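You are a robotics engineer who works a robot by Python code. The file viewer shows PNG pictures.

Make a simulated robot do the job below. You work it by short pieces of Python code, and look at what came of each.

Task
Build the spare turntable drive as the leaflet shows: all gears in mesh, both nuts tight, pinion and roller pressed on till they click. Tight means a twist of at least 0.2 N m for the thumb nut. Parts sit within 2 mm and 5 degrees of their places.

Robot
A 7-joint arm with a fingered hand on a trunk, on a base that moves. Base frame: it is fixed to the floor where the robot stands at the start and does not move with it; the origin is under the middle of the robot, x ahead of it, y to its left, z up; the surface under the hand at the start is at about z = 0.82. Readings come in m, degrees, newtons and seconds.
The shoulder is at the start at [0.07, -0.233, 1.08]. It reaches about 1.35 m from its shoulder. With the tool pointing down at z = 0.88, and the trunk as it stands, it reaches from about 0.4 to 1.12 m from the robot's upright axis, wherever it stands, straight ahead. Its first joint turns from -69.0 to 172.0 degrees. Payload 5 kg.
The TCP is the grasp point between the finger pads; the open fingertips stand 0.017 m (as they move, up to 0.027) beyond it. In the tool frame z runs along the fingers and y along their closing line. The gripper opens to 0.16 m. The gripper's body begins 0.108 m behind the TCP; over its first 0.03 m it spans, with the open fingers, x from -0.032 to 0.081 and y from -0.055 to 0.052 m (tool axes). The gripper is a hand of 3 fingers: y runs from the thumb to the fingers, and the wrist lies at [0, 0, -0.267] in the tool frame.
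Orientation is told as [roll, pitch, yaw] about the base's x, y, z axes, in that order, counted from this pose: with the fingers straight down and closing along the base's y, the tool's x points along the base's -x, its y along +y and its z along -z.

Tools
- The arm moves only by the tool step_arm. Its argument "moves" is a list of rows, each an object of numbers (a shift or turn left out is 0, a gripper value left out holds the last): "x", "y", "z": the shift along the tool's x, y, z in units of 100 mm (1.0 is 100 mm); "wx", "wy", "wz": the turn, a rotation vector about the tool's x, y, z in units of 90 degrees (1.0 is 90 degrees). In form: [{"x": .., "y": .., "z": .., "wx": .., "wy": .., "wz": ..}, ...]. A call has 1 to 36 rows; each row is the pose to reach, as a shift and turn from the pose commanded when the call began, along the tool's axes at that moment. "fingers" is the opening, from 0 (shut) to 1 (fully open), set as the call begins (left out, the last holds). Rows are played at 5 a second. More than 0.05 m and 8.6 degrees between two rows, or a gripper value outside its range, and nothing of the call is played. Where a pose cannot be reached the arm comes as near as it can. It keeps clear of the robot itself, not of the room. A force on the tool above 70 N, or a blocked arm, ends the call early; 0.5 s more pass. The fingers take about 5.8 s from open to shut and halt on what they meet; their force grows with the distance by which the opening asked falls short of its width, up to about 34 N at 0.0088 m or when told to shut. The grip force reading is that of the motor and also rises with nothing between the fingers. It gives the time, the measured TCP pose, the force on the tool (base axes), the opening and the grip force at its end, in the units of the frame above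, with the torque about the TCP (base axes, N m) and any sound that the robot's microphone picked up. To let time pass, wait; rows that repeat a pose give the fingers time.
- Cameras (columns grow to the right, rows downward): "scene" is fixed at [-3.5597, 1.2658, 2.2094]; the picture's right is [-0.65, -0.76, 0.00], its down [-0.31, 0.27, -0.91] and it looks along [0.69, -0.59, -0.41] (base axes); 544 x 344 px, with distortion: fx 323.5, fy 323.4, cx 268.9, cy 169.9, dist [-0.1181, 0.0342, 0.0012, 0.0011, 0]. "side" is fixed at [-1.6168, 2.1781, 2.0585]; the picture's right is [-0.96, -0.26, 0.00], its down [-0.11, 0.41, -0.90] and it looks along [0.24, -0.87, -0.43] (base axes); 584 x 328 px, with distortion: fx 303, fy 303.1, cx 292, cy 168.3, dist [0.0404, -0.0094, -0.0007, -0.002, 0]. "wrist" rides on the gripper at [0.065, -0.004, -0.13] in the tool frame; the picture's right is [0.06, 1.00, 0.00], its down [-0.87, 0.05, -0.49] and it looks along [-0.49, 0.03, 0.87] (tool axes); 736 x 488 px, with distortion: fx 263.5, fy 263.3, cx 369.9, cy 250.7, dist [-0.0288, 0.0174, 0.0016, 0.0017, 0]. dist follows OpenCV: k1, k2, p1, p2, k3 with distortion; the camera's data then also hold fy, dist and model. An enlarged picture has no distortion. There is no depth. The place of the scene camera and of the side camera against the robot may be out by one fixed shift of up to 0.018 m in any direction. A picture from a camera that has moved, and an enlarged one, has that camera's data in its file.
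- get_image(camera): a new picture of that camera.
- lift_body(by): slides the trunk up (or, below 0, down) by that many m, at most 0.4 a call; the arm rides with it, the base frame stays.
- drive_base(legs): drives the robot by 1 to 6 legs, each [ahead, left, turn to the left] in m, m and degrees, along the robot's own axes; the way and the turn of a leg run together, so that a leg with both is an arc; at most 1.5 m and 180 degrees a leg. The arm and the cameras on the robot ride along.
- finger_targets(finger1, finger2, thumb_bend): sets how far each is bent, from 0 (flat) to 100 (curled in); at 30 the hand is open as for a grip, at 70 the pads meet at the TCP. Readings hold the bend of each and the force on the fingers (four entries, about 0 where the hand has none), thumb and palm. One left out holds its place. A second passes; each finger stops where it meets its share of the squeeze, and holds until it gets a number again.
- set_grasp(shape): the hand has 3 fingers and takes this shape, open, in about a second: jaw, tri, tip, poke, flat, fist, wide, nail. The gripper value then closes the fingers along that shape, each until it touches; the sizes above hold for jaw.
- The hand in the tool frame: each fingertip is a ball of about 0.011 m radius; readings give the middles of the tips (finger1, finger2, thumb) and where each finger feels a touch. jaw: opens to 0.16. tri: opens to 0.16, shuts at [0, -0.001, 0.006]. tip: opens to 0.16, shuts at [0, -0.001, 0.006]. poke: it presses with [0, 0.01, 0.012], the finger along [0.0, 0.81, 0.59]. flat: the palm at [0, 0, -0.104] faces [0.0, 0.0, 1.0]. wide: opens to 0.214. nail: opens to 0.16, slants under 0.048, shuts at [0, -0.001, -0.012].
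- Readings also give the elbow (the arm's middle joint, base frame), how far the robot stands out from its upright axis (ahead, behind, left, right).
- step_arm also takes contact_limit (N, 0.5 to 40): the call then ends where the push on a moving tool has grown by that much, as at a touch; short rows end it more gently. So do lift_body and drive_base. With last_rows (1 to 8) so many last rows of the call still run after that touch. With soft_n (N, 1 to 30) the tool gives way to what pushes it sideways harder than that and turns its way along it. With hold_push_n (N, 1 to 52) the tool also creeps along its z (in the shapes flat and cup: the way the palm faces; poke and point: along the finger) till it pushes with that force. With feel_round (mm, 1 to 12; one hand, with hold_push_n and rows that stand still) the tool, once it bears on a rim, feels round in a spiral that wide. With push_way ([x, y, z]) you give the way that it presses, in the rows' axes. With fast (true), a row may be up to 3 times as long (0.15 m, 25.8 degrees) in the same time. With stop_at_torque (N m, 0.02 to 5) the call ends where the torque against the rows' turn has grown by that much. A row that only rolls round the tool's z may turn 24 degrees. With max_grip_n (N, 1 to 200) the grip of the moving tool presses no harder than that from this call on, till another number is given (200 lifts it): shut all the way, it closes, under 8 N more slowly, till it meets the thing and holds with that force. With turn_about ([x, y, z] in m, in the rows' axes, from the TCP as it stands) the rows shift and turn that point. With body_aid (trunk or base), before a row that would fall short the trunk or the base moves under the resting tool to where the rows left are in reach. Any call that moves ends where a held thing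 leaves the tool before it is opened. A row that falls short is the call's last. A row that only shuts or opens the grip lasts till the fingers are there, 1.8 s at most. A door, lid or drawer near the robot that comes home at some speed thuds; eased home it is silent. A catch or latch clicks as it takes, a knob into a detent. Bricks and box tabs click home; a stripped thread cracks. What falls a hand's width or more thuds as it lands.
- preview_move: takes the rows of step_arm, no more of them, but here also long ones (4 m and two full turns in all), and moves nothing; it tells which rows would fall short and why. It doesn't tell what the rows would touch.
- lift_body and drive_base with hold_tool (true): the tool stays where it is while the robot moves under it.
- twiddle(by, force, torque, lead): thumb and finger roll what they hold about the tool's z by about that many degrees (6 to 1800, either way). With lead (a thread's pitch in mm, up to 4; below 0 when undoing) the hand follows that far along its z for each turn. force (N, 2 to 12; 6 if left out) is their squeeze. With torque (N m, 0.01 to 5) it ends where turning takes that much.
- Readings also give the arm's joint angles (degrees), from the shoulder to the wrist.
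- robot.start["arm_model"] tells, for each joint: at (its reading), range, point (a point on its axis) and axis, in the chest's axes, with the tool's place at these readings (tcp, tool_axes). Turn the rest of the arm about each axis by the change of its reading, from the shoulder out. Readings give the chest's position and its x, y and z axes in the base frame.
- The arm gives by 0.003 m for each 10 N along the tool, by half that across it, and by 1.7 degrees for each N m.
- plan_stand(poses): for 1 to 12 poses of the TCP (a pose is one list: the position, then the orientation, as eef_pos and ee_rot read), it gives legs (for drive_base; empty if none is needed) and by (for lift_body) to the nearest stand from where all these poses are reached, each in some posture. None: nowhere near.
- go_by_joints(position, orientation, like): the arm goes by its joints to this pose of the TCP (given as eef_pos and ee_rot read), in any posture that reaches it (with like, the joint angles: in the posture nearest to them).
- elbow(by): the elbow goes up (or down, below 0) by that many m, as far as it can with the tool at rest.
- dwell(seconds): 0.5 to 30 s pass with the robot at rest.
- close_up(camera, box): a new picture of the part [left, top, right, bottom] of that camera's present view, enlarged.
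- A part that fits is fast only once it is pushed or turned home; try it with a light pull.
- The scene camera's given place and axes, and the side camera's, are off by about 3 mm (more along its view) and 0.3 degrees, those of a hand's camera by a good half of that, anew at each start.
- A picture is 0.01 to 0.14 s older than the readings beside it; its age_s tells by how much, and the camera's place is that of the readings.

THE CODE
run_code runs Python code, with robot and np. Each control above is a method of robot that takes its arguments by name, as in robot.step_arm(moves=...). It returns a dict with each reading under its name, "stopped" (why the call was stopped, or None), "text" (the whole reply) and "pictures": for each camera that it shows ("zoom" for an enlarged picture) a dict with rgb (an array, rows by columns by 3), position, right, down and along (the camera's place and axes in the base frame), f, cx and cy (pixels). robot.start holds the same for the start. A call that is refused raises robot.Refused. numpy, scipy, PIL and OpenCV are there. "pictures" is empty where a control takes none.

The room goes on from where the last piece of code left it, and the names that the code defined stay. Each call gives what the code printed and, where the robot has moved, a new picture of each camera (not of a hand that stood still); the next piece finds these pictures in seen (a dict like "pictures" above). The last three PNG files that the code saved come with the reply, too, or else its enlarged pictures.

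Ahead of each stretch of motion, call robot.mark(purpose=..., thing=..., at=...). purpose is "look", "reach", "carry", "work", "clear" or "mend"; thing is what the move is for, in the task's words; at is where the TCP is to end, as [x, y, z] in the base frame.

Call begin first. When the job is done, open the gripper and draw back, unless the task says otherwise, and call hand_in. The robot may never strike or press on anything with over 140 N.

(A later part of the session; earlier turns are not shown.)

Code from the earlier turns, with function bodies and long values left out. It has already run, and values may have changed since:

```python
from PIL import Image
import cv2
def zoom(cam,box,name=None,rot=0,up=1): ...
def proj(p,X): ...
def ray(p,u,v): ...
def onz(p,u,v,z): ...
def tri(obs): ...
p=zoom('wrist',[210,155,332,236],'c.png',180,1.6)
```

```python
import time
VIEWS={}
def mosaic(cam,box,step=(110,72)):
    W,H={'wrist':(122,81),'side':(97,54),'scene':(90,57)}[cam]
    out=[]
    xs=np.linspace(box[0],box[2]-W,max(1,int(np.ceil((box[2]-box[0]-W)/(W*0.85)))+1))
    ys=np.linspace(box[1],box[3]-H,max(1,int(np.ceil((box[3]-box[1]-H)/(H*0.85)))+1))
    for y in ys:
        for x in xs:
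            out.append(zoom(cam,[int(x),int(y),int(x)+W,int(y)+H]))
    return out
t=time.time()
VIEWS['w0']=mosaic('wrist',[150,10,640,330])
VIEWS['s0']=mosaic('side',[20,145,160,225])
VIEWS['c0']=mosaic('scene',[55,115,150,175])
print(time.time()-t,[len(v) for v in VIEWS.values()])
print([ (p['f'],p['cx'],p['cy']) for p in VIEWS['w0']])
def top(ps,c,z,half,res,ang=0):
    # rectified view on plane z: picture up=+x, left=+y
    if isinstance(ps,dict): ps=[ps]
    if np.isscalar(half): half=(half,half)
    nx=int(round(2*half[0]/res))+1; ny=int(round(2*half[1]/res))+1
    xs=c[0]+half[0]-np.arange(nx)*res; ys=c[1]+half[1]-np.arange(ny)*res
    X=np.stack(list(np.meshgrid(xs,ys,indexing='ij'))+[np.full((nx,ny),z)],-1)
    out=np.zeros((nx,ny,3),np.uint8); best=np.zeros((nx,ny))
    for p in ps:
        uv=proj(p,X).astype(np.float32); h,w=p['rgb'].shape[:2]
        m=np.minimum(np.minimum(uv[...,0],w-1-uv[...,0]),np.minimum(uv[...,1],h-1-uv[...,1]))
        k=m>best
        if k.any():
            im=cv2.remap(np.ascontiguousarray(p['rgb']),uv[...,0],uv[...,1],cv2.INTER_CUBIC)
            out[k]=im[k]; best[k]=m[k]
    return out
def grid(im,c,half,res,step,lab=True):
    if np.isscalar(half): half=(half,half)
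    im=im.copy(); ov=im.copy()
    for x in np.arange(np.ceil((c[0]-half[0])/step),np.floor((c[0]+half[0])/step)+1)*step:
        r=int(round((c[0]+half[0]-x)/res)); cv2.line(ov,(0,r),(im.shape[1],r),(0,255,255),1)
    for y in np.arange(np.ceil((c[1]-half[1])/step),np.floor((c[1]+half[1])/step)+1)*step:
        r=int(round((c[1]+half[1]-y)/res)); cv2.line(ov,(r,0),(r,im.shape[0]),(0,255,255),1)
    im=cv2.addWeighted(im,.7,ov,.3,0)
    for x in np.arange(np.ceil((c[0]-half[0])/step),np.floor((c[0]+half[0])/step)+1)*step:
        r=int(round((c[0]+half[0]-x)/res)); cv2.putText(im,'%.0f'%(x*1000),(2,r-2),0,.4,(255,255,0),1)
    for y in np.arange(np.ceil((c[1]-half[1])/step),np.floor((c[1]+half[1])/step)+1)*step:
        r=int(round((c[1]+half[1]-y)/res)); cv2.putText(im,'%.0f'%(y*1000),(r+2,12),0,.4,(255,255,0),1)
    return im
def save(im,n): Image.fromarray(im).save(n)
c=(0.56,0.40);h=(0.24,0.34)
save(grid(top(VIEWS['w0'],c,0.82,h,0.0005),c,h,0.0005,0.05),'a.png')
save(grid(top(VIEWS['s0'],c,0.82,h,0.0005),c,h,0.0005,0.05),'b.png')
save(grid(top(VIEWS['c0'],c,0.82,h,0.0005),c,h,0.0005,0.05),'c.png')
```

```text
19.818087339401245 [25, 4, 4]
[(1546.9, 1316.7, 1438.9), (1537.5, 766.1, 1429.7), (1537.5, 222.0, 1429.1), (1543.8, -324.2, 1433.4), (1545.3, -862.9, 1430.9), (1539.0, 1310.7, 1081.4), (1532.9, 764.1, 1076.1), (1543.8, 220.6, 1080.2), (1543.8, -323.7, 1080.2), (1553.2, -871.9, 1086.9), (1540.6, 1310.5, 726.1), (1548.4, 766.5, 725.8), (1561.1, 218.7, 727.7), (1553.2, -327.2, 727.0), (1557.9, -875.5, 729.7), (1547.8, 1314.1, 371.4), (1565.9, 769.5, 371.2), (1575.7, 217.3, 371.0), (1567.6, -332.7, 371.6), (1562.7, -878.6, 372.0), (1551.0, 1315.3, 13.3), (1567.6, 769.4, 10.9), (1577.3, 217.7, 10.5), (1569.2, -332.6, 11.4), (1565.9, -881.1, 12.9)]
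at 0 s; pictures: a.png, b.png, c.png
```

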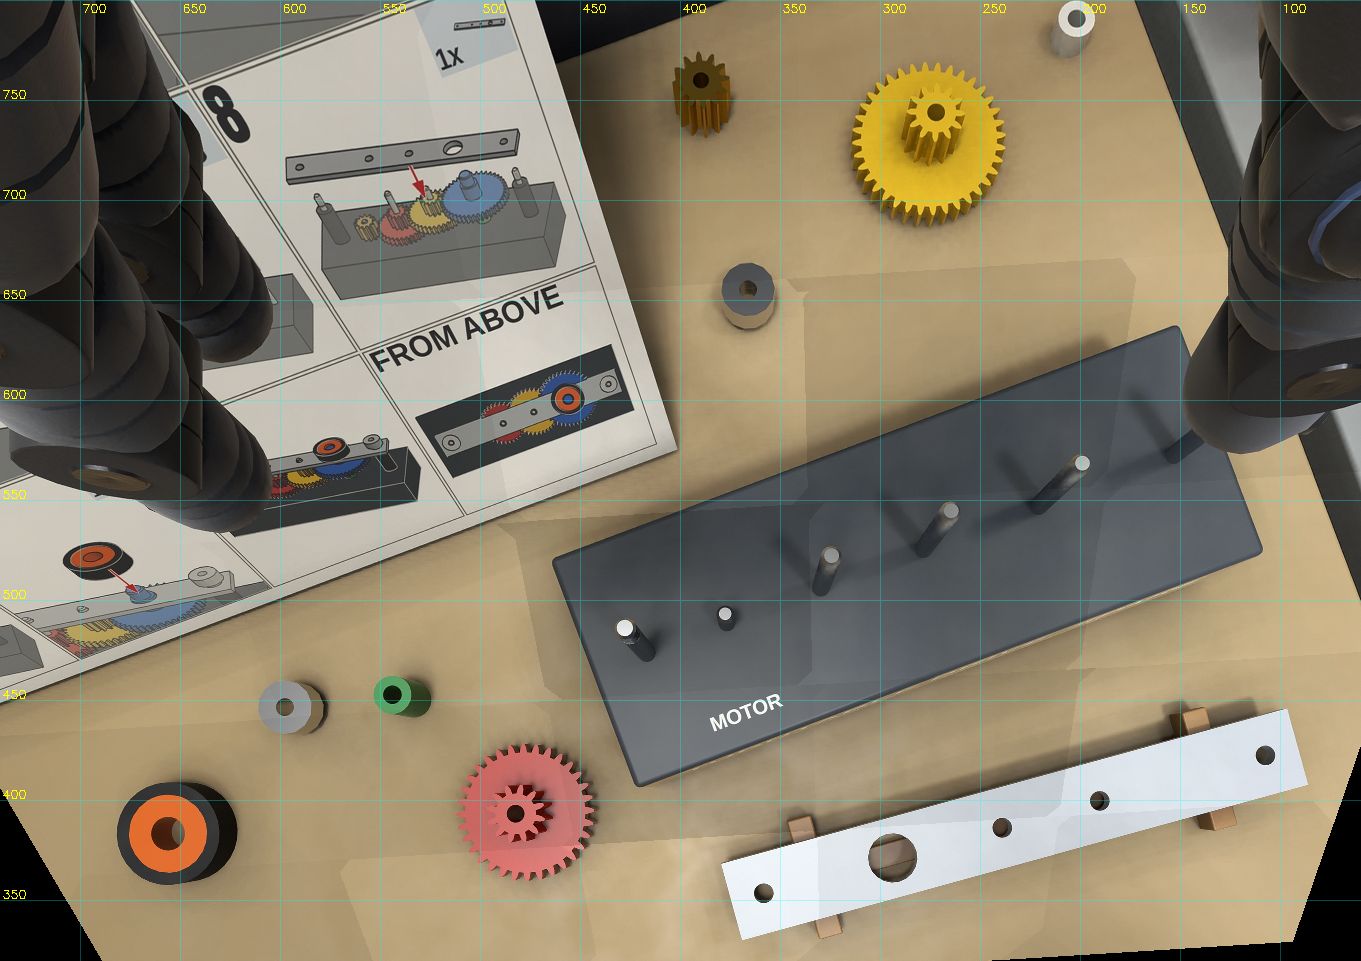

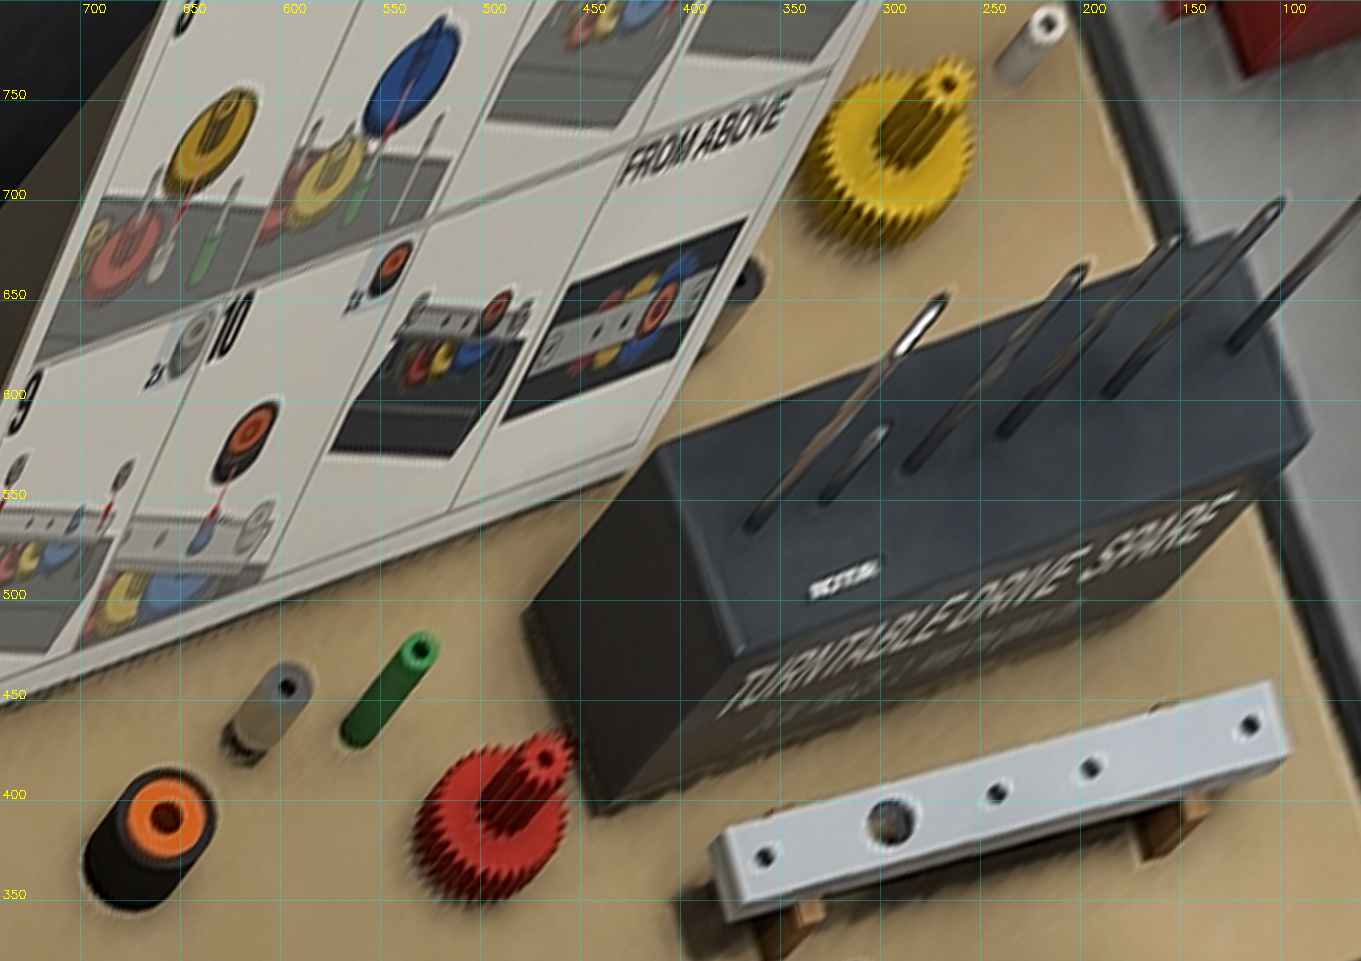

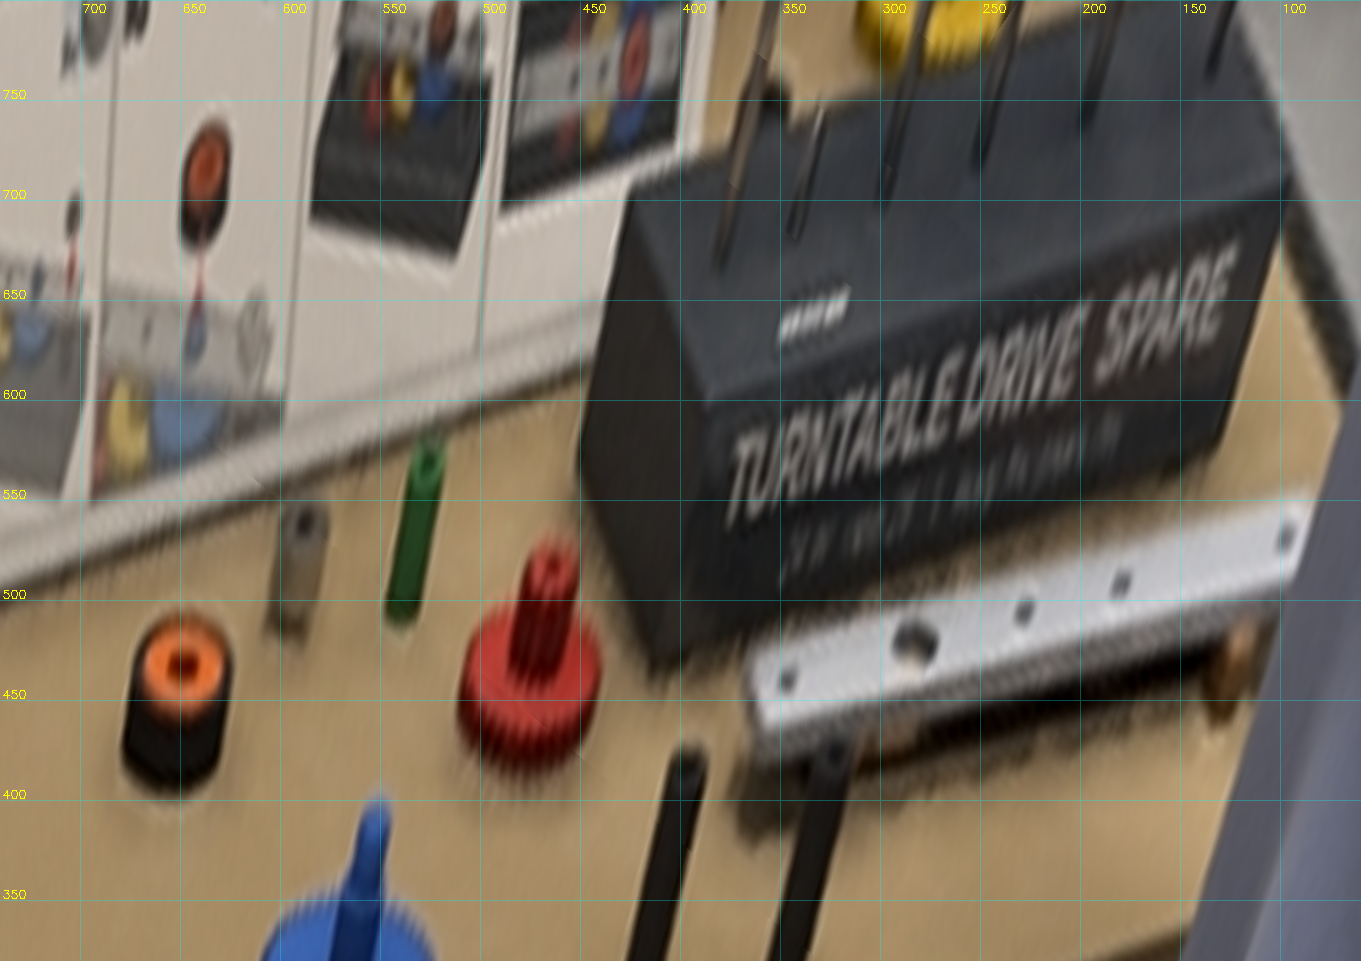

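```python
from scipy.optimize import least_squares
from scipy.spatial.transform import Rotation as Rot
np.set_printoptions(precision=4,suppress=True,linewidth=160)
F={'yel':[(936,112),(948,85),None],'white':[(1076,19),(1048,23),None],'nutA':[(285,707),(287,687),(304,522)],
'green':[(392,694),(421,651),(429,462)],'red':[(515,813),(544,759),(553,566)],'roller':[(168,833),(168,818),(184,666)],
'h1':[(764,893),(765,858),(788,679)],'h2':[(892,857),(891,822),(915,642)],'h3':[(1002,827),(997,793),(1024,610)],'h4':[(1099,800),(1091,768),(1121,583)],'h5':[(1265,755),(1250,725),(1286,536)],
'P1':[(625,628),(940,299),None],'M':[(725,613),(884,428),None],'A1':[(831,555),(1079,271),None],'A2':[(951,510),(1174,236),None],'A3':[(1082,463),(1275,204),None],
'c1':[(553,561),(657,447),(627,187)],'c2':[(638,787),(737,660),(706,400)],'c3':[(1263,551),(1310,436),(1292,172)],'c4':[(1179,325),(1232,229),None]}
C=[robot.start['pictures'][k]['position'] for k in('wrist','side','scene')]
def solve(s,pr=False):
    res=[]
    for n,o in F.items():
        L=[]
        for i,q in enumerate(o):
            if q is None: continue
            P=np.array([0.8-q[1]*0.0005,0.74-q[0]*0.0005,0.82]); d=P-C[i]; d/=np.linalg.norm(d)
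            if i>0: P=P+np.r_[s[2*i-2:2*i],0]
            L.append((P,np.eye(3)-np.outer(d,d)))
        X=np.linalg.solve(sum(M for P,M in L),sum(M@P for P,M in L))
        r=np.concatenate([M@(X-P) for P,M in L]); res+=list(r)
        if pr: print(n,X,np.abs(r).max().round(4))
    return np.array(res)
s=least_squares(solve,np.zeros(4)); print(s.x); solve(s.x,True)
zoom('side',[80,165,145,210],'a.png',0,2);zoom('scene',[85,130,135,165],'b.png',0,2)
zoom('wrist',[420,55,545,160],'c.png',180,1.6)
```

```text
[ 0.0021 -0.015  -0.0733  0.0042]
yel [0.7306 0.2751 0.8357] 0.0004
white [0.7895 0.2022 0.8208] 0.0002
nutA [0.4453 0.5937 0.8275] 0.0019
green [0.4507 0.5368 0.8356] 0.0012
red [0.3941 0.4773 0.8372] 0.0003
roller [0.3828 0.6518 0.8254] 0.0023
h1 [0.3553 0.358  0.831 ] 0.0005
h2 [0.3729 0.2956 0.8311] 0.0009
h3 [0.3877 0.2421 0.8311] 0.0012
h4 [0.4009 0.1945 0.8308] 0.0016
h5 [0.4232 0.1136 0.8306] 0.0022
P1 [0.4675 0.411  0.9212] 0.0001
M [0.4812 0.3748 0.8804] 0.0003
A1 [0.4974 0.3326 0.912 ] 0.0002
A2 [0.5156 0.2862 0.9107] 0.0002
A3 [0.5352 0.2345 0.908 ] 0.0005
c1 [0.5086 0.454  0.8602] 0.0011
c2 [0.4063 0.4154 0.8599] 0.0012
c3 [0.5144 0.1339 0.8599] 0.0016
c4 [0.6174 0.1705 0.8575] 0.0007
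at 0 s; pictures: a.png, b.png, c.png
```

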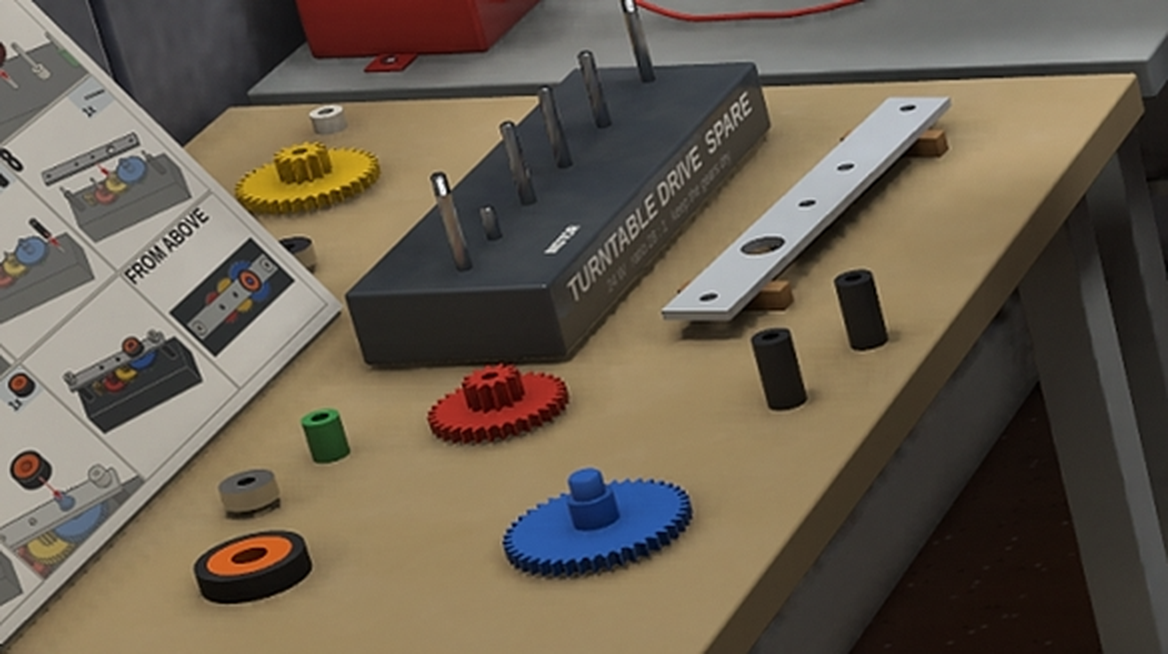

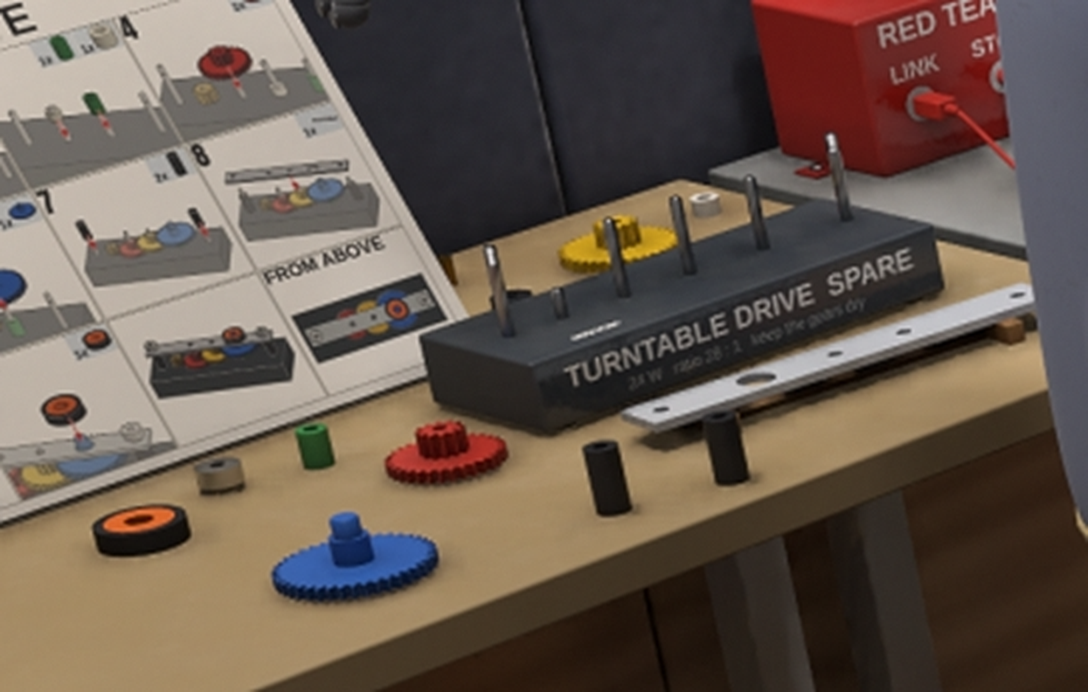

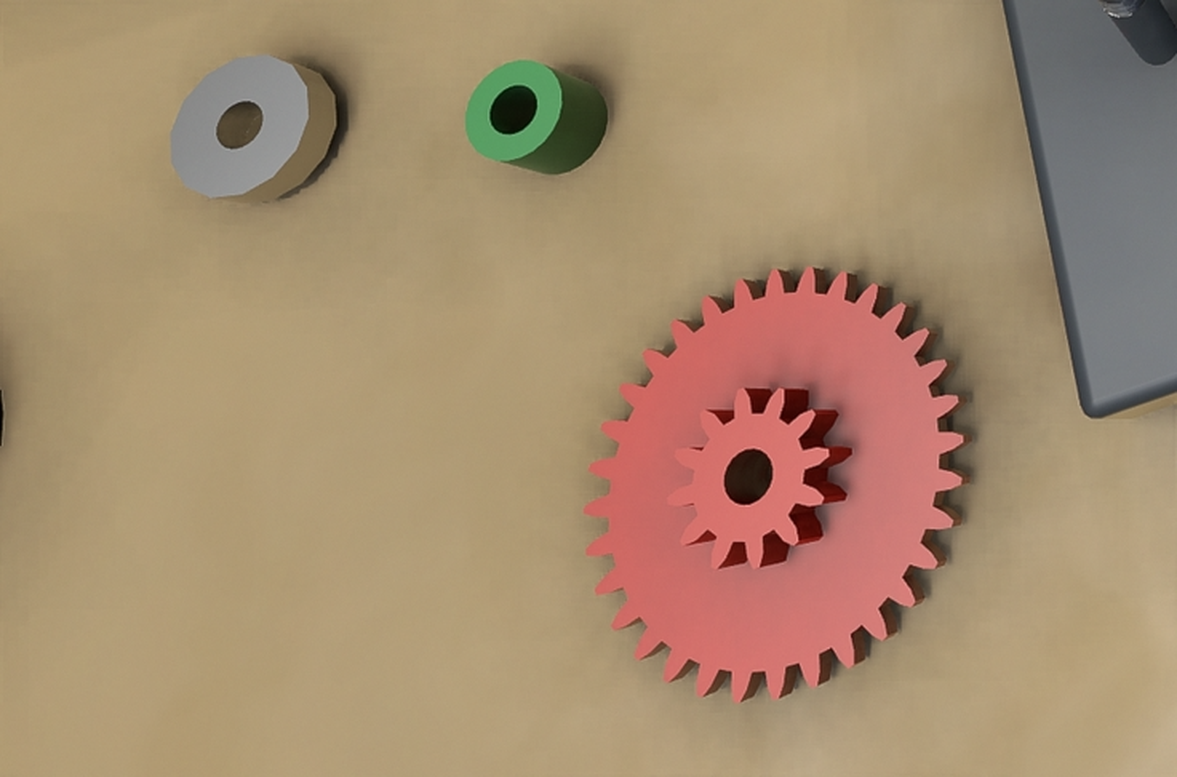

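```python
pa=zoom('side',[0,30,200,260],'a.png',0,2);pb=zoom('scene',[20,40,210,200],'b.png',0,2)
pc=zoom('scene',[75,85,165,145],'c.png',0,2)
```

```text
at 0 s; pictures: a.png, b.png, c.png
```

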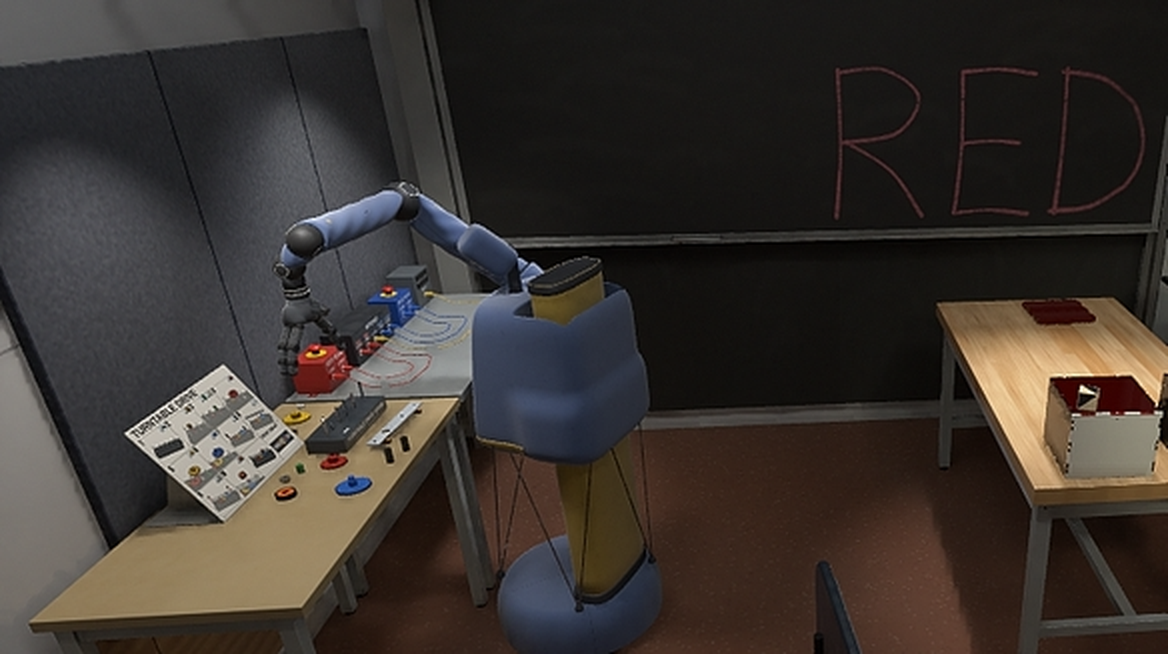

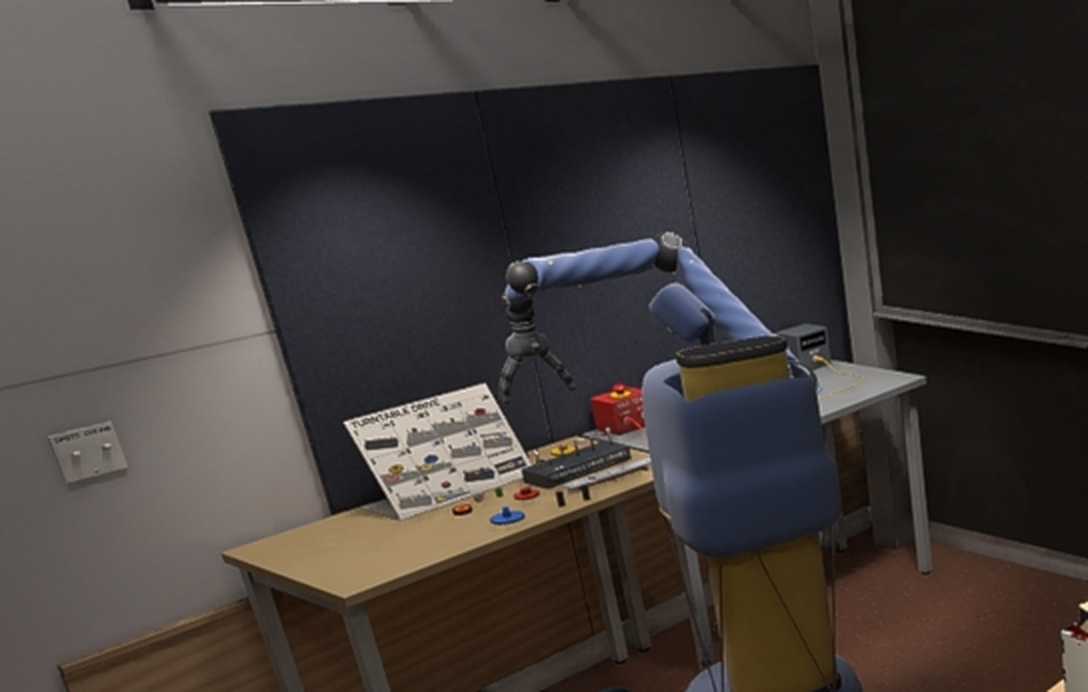

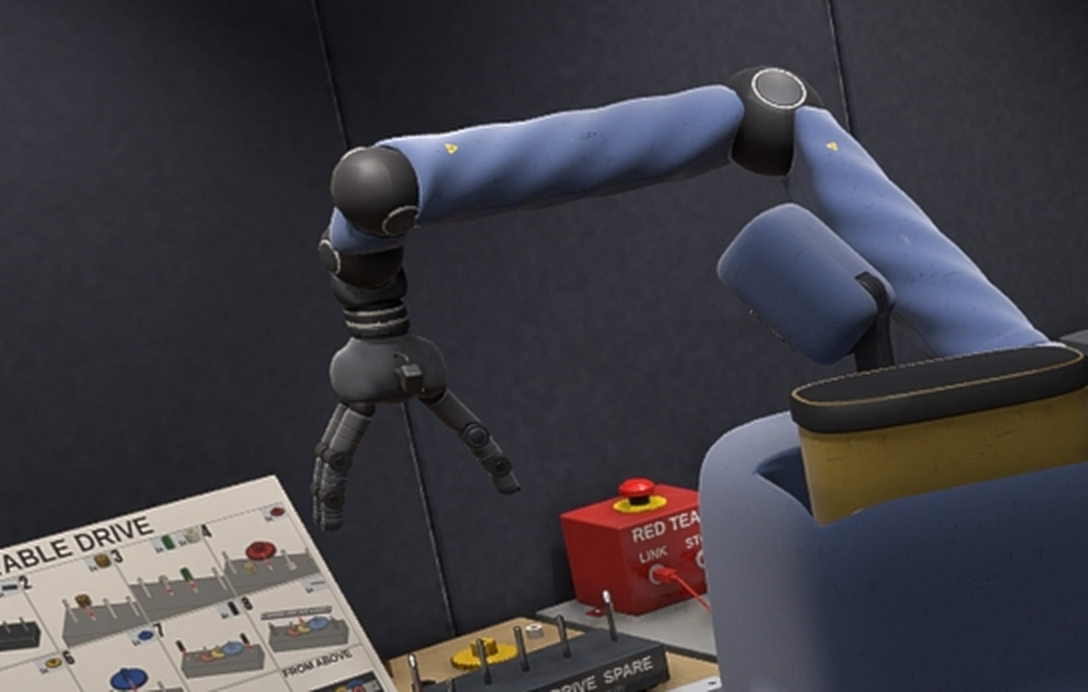

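```python
TH=np.radians(21.0); U=np.array([np.cos(TH),np.sin(TH),0]); V=np.array([-np.sin(TH),np.cos(TH),0])
# fixed-camera correction: common shift + small rotations, anchored on base top z=0.868
def corr(p,cam,s):
    q=dict(p); R=Rot.from_rotvec(s[3:6] if cam=='side' else s[6:9]).as_matrix()
    q['position']=p['position']+s[:3]
    for k in('right','down','along'): q[k]=R@p[k]
    return q
def solve2(s,pr=False):
    res=[];XX={}
    for n,o in F.items():
        L=[]
        for i,q in enumerate(o):
            if q is None: continue
            P=np.array([0.8-q[1]*0.0005,0.74-q[0]*0.0005,0.82]); d=P-C[i]; d/=np.linalg.norm(d); P=C[i]
            if i>0: P=P+s[:3]; d=Rot.from_rotvec(s[3*i:3*i+3]).apply(d)
            L.append((P,np.eye(3)-np.outer(d,d)))
        X=np.linalg.solve(sum(M for P,M in L),sum(M@P for P,M in L));XX[n]=X
        r=np.concatenate([M@(X-P) for P,M in L]); res+=list(r/0.0003)
        if pr: print(n,X,np.abs(r).max().round(4))
    res+=list(s[:3]/0.012)+list(s[3:]/0.005)
    res+=[(XX[k][2]-XX['c1'][2])/0.0005 for k in('c2','c3','c4')]+[(XX['yel'][2]-XX['red'][2])/0.0005]
    res+=[(np.linalg.norm((XX['M']-XX['A3'])[:2])-0.1465)/0.0007]
    return np.array(res)
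S=least_squares(solve2,np.zeros(9)).x; print(S); solve2(S,True)
A=corr(pa,'side',S);B=corr(pb,'scene',S)
for n,a,b in[('seam1',(148,51),(477,92)),('seam2',(282,39),(671,77)),('panel',(366,29),(817,67)),('LTR',(222,364),(486,383)),('LTL',(124,434),(344,421)),('LBL',(223,521),(400,519)),('tabFL',(303,611),(344,598)),('tabRL',(30,623),(223,553))]:
    X,e=tri([(A,a[0]/2,a[1]/2),(B,b[0]/2,b[1]/2)]); print(n,X,np.round(e,4),'u,v',round(X@U,3),round(X@V,3))
c=(0.34,0.45);h=(0.14,0.2)
save(grid(top([corr(p,'side',S) for p in VIEWS['s0']],c,0.82,h,0.0004),c,h,0.0004,0.02),'a.png')
save(grid(top([corr(p,'scene',S) for p in VIEWS['c0']],c,0.82,h,0.0004),c,h,0.0004,0.02),'b.png')
```

```text
[ 0.0136 -0.0074 -0.0003 -0.0022  0.0005 -0.0041  0.0045  0.0045 -0.003 ]
yel [0.7256 0.2767 0.8423] 0.0002
white [0.7824 0.2053 0.8286] 0.0001
nutA [0.4458 0.5909 0.8322] 0.0003
green [0.4509 0.5347 0.8402] 0.0003
red [0.3947 0.4759 0.8419] 0.0005
roller [0.3841 0.6484 0.8303] 0.0003
h1 [0.3559 0.3582 0.8358] 0.0002
h2 [0.373  0.2965 0.836 ] 0.0002
h3 [0.3875 0.2437 0.8359] 0.0001
h4 [0.4003 0.1966 0.8356] 0.0003
h5 [0.4221 0.1167 0.8353] 0.0003
P1 [0.4671 0.4106 0.9257] 0.0002
M [0.4803 0.3748 0.8853] 0.0001
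A1 [0.4961 0.3331 0.9172] 0.0001
A2 [0.5137 0.2874 0.9163] 0.0
A3 [0.5326 0.2365 0.914 ] 0.0002
c1 [0.508  0.4527 0.8643] 0.0003
c2 [0.4066 0.4147 0.8643] 0.0009
c3 [0.5125 0.1365 0.8642] 0.0007
c4 [0.6131 0.1736 0.8644] 0.0002
seam1 [0.8622 0.2652 1.8902] [0.0014 0.0014] u,v 0.9 -0.061
seam2 [ 1.1011 -0.3877  1.8853] [0.0018 0.0018] u,v 0.889 -0.757
panel [ 1.3311 -1.0193  1.8829] [0.0018 0.0018] u,v 0.877 -1.429
LTR [0.7243 0.4486 1.078 ] [0.0013 0.0013] u,v 0.837 0.159
LTL [0.5679 0.8469 1.0814] [0.0006 0.0006] u,v 0.834 0.587
LBL [0.4268 0.7968 0.8232] [0.0029 0.0029] u,v 0.684 0.591
tabFL [-0.0324  1.0123  0.8128] [0.0023 0.0023] u,v 0.333 0.957
tabRL [0.4953 1.2015 0.8127] [0.0012 0.0012] u,v 0.893 0.944
at 0 s; pictures: a.png, b.png
```

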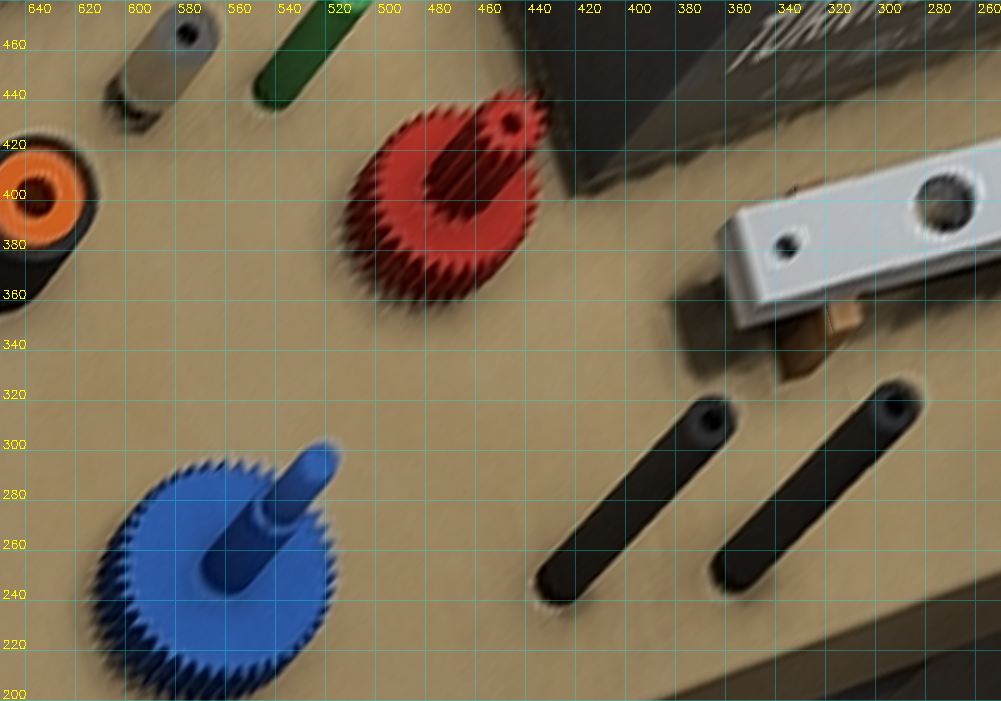

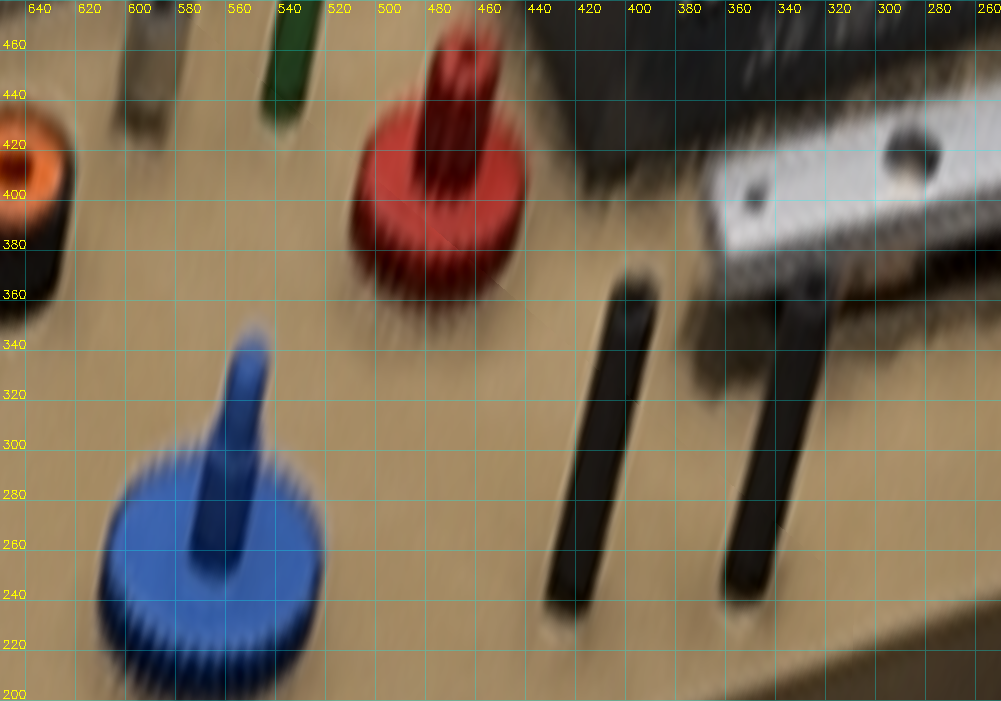

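```python
R0=np.diag([-1.,1,-1])
def Rm(rpy): return Rot.from_euler('xyz',rpy,degrees=True).as_matrix()@R0
def rpy(R): return Rot.from_matrix(R@R0.T).as_euler('xyz',degrees=True)
def Ryaw(y): return Rm([0,0,y])
def row(p0,Rc,p,R):
    d=Rc.T@(np.asarray(p)-p0)*10; w=Rot.from_matrix(Rc.T@R).as_rotvec()/(np.pi/2)
    return dict(x=float(d[0]),y=float(d[1]),z=float(d[2]),wx=float(w[0]),wy=float(w[1]),wz=float(w[2]))
p0=np.array(robot.start['eef_pos']);Rc=Rm(robot.start['ee_rot'])
PL={'pinion':(0.742,0.388,0.836),'white':(0.782,0.205,0.834),'green':(0.451,0.535,0.838),'red':(0.395,0.476,0.843),'yel':(0.726,0.277,0.843),'blue':(0.245,0.57,0.85),'sl1':(0.25,0.424,0.85),'sl2':(0.255,0.353,0.85),
'bridge':(0.389,0.237,0.838),'nutA':(0.446,0.591,0.835),'nutB':(0.648,0.366,0.835),'roller':(0.384,0.648,0.835),'P1':(0.467,0.411,0.93),'P2':(0.555,0.178,0.93),'A1':(0.496,0.333,0.89)}
for n,p in PL.items():
    for yaw in(20,110):
        r=robot.preview_move(moves=[row(p0,Rc,np.array(p)+[0,0,0.12],Ryaw(yaw)),row(p0,Rc,p,Ryaw(yaw))])
        print(n,yaw,r['text'][:300].replace('\n',' | '))
print(r)
print(robot.plan_stand(poses=[list(p)+[0,0,110] for p in list(PL.values())[:12]]))
```

```text
pinion 20 would fall short: row 1, 2 (row 1: the arm would meet the robot's body; short by 0.054 m and 4.0 degrees; another posture of the arm reaches the last pose; with body_aid the robot looks for a place from which the rows are in reach) | fingertips at the last pose, as now bent (base frame): [[0.695, 0.46
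pinion 110 would fall short: row 1, 2 (row 1: the arm would meet the robot's body; short by 0.069 m and 25.0 degrees; another posture of the arm reaches the last pose; with body_aid the robot looks for a place from which the rows are in reach) | fingertips at the last pose, as now bent (base frame): [[0.661, 0.3
white 20 every row is in reach | fingertips at the last pose, as now bent (base frame): [[0.735, 0.285, 0.828], [0.764, 0.295, 0.828], [0.812, 0.119, 0.831]]
white 110 every row is in reach | fingertips at the last pose, as now bent (base frame): [[0.701, 0.161, 0.828], [0.691, 0.189, 0.828], [0.867, 0.237, 0.831]]
green 20 would fall short: row 1, 2 (row 1: the arm would meet the robot's body; short by 0.166 m and 15.0 degrees; no clear posture reaches the last pose from here; it does with the base 0.0 m ahead and 0.2 to the left; it does with the tool turned by [28.0, 10.0, 0.0] degrees about the base axes; with body
green 110 would fall short: row 1, 2 (row 1: the arm would meet the robot's body; short by 0.169 m and 84.0 degrees; no clear posture reaches the last pose from here; it does with the base 0.0 m ahead and 0.2 to the left; it does with the tool turned by [28.0, 10.0, 0.0] degrees about the base axes; with body
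red 20 would fall short: row 1, 2 (row 1: the arm would meet the robot's body; short by 0.119 m and 12.0 degrees; no clear posture reaches the last pose from here; it does with the base 0.0 m ahead and 0.1 to the left; it does with the tool turned by [14.0, 5.0, 0.0] degrees about the base axes; with body_
red 110 would fall short: row 1, 2 (row 1: the arm would meet the robot's body; short by 0.123 m and 70.0 degrees; no clear posture reaches the last pose from here; it does with the base 0.0 m ahead and 0.1 to the left; it does with the tool turned by [14.0, 5.0, 0.0] degrees about the base axes; with body_
yel 20 every row is in reach | fingertips at the last pose, as now bent (base frame): [[0.679, 0.357, 0.837], [0.707, 0.367, 0.837], [0.756, 0.191, 0.839]]
yel 110 every row is in reach | fingertips at the last pose, as now bent (base frame): [[0.645, 0.233, 0.837], [0.635, 0.261, 0.837], [0.811, 0.309, 0.839]]
blue 20 would fall short: row 1, 2 (row 1: the arm would meet the robot's body; short by 0.276 m and 16.0 degrees; no clear posture reaches the last pose from here; it does with the base 0.0 m ahead and 0.2 to the left and the trunk moved by -0.3; with body_aid the robot looks for a place from which the row
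blue 110 would fall short: row 1, 2 (row 1: the arm would meet the robot's body; short by 0.276 m and 91.0 degrees; no clear posture reaches the last pose from here; it does with the base 0.0 m ahead and 0.3 to the left; with body_aid the robot looks for a place from which the rows are in reach) | fingertips a
sl1 20 would fall short: row 1, 2 (row 1: the arm would meet the robot's body; short by 0.134 m and 10.0 degrees; the last pose is in reach with the trunk moved by -0.4 m; with body_aid the robot looks for a place from which the rows are in reach) | fingertips at the last pose, as now bent (base frame): [[0.
sl1 110 would fall short: row 1, 2 (row 1: the arm would meet the robot's body; short by 0.138 m and 57.0 degrees; the last pose is in reach with the trunk moved by -0.3 m; with body_aid the robot looks for a place from which the rows are in reach) | fingertips at the last pose, as now bent (base frame): [[0.
sl2 20 would fall short: row 1, 2 (row 1: the arm would meet the robot's body; short by 0.021 m and 2.0 degrees; the last pose is in reach with the trunk moved by -0.2 m; with body_aid the robot looks for a place from which the rows are in reach) | fingertips at the last pose, as now bent (base frame): [[0.2
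sl2 110 would fall short: row 1, 2 (row 1: the arm would meet the robot's body; short by 0.026 m and 10.0 degrees; the last pose is in reach with the trunk moved by -0.2 m; with body_aid the robot looks for a place from which the rows are in reach) | fingertips at the last pose, as now bent (base frame): [[0.
bridge 20 every row is in reach | fingertips at the last pose, as now bent (base frame): [[0.342, 0.316, 0.832], [0.371, 0.327, 0.832], [0.419, 0.151, 0.834]]
bridge 110 every row is in reach | fingertips at the last pose, as now bent (base frame): [[0.308, 0.192, 0.832], [0.298, 0.22, 0.832], [0.474, 0.269, 0.834]]
nutA 20 would fall short: row 1, 2 (row 1: the arm would meet the robot's body; short by 0.224 m and 16.0 degrees; no clear posture reaches the last pose from here; it does with the base 0.0 m ahead and 0.2 to the left; it does with the tool turned by [28.0, 10.0, 0.0] degrees about the base axes; with body
nutA 110 would fall short: row 1, 2 (row 1: the arm would meet the robot's body; short by 0.227 m and 93.0 degrees; no clear posture reaches the last pose from here; it does with the base 0.0 m ahead and 0.2 to the left; it does with the tool turned by [28.0, 10.0, 0.0] degrees about the base axes; with body
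nutB 20 every row is in reach | fingertips at the last pose, as now bent (base frame): [[0.601, 0.446, 0.829], [0.629, 0.456, 0.829], [0.678, 0.28, 0.831]]
nutB 110 every row is in reach | fingertips at the last pose, as now bent (base frame): [[0.567, 0.321, 0.829], [0.557, 0.35, 0.829], [0.733, 0.398, 0.831]]
roller 20 would fall short: row 1, 2 (row 1: the arm would meet the robot's body; short by 0.283 m and 17.0 degrees; no clear posture reaches the last pose from here; it does with the base 0.0 m ahead and 0.3 to the left; with body_aid the robot looks for a place from which the rows are in reach) | fingertips a
roller 110 would fall short: row 1, 2 (row 1: the arm would meet the robot's body; short by 0.288 m and 96.0 degrees; no clear posture reaches the last pose from here; it does with the base 0.0 m ahead and 0.3 to the left; with body_aid the robot looks for a place from which the rows are in reach) | fingertips a
P1 20 would fall short: row 1 (row 1: the arm would meet the robot's body; short by 0.01 m and 3.0 degrees; another posture of the arm reaches the last pose; with body_aid the robot looks for a place from which the rows are in reach) | fingertips at the last pose, as now bent (base frame): [[0.42, 0.491, 0.
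P1 110 every row is in reach | fingertips at the last pose, as now bent (base frame): [[0.386, 0.366, 0.924], [0.375, 0.395, 0.923], [0.551, 0.443, 0.926]]
P2 20 every row is in reach | fingertips at the last pose, as now bent (base frame): [[0.508, 0.258, 0.924], [0.536, 0.268, 0.924], [0.585, 0.092, 0.926]]
P2 110 every row is in reach | fingertips at the last pose, as now bent (base frame): [[0.474, 0.133, 0.924], [0.464, 0.162, 0.924], [0.64, 0.21, 0.926]]
A1 20 every row is in reach | fingertips at the last pose, as now bent (base frame): [[0.449, 0.413, 0.884], [0.477, 0.423, 0.884], [0.526, 0.247, 0.886]]
A1 110 every row is in reach | fingertips at the last pose, as now bent (base frame): [[0.415, 0.288, 0.884], [0.404, 0.317, 0.884], [0.581, 0.365, 0.886]]
{'stopped': None, 'text': 'every row is in reach\nfingertips at the last pose, as now bent (base frame): [[0.415, 0.288, 0.884], [0.404, 0.317, 0.884], [0.581, 0.365, 0.886]]', 'every row is in reach': '', 'fingertips at the last pose, as now bent (base frame)': [[0.415, 0.288, 0.884], [0.404, 0.317, 0.884], [0.581, 0.365, 0.886]], 'pictures': {}}
{'stopped': None, 'text': 'legs: [[0.0, 0.0, 30.0]]\nby: 0.0', 'legs': [[0.0, 0.0, 30.0]], 'by': 0.0, 'pictures': {}}
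at 0 s; pictures: scene, wrist, side
```

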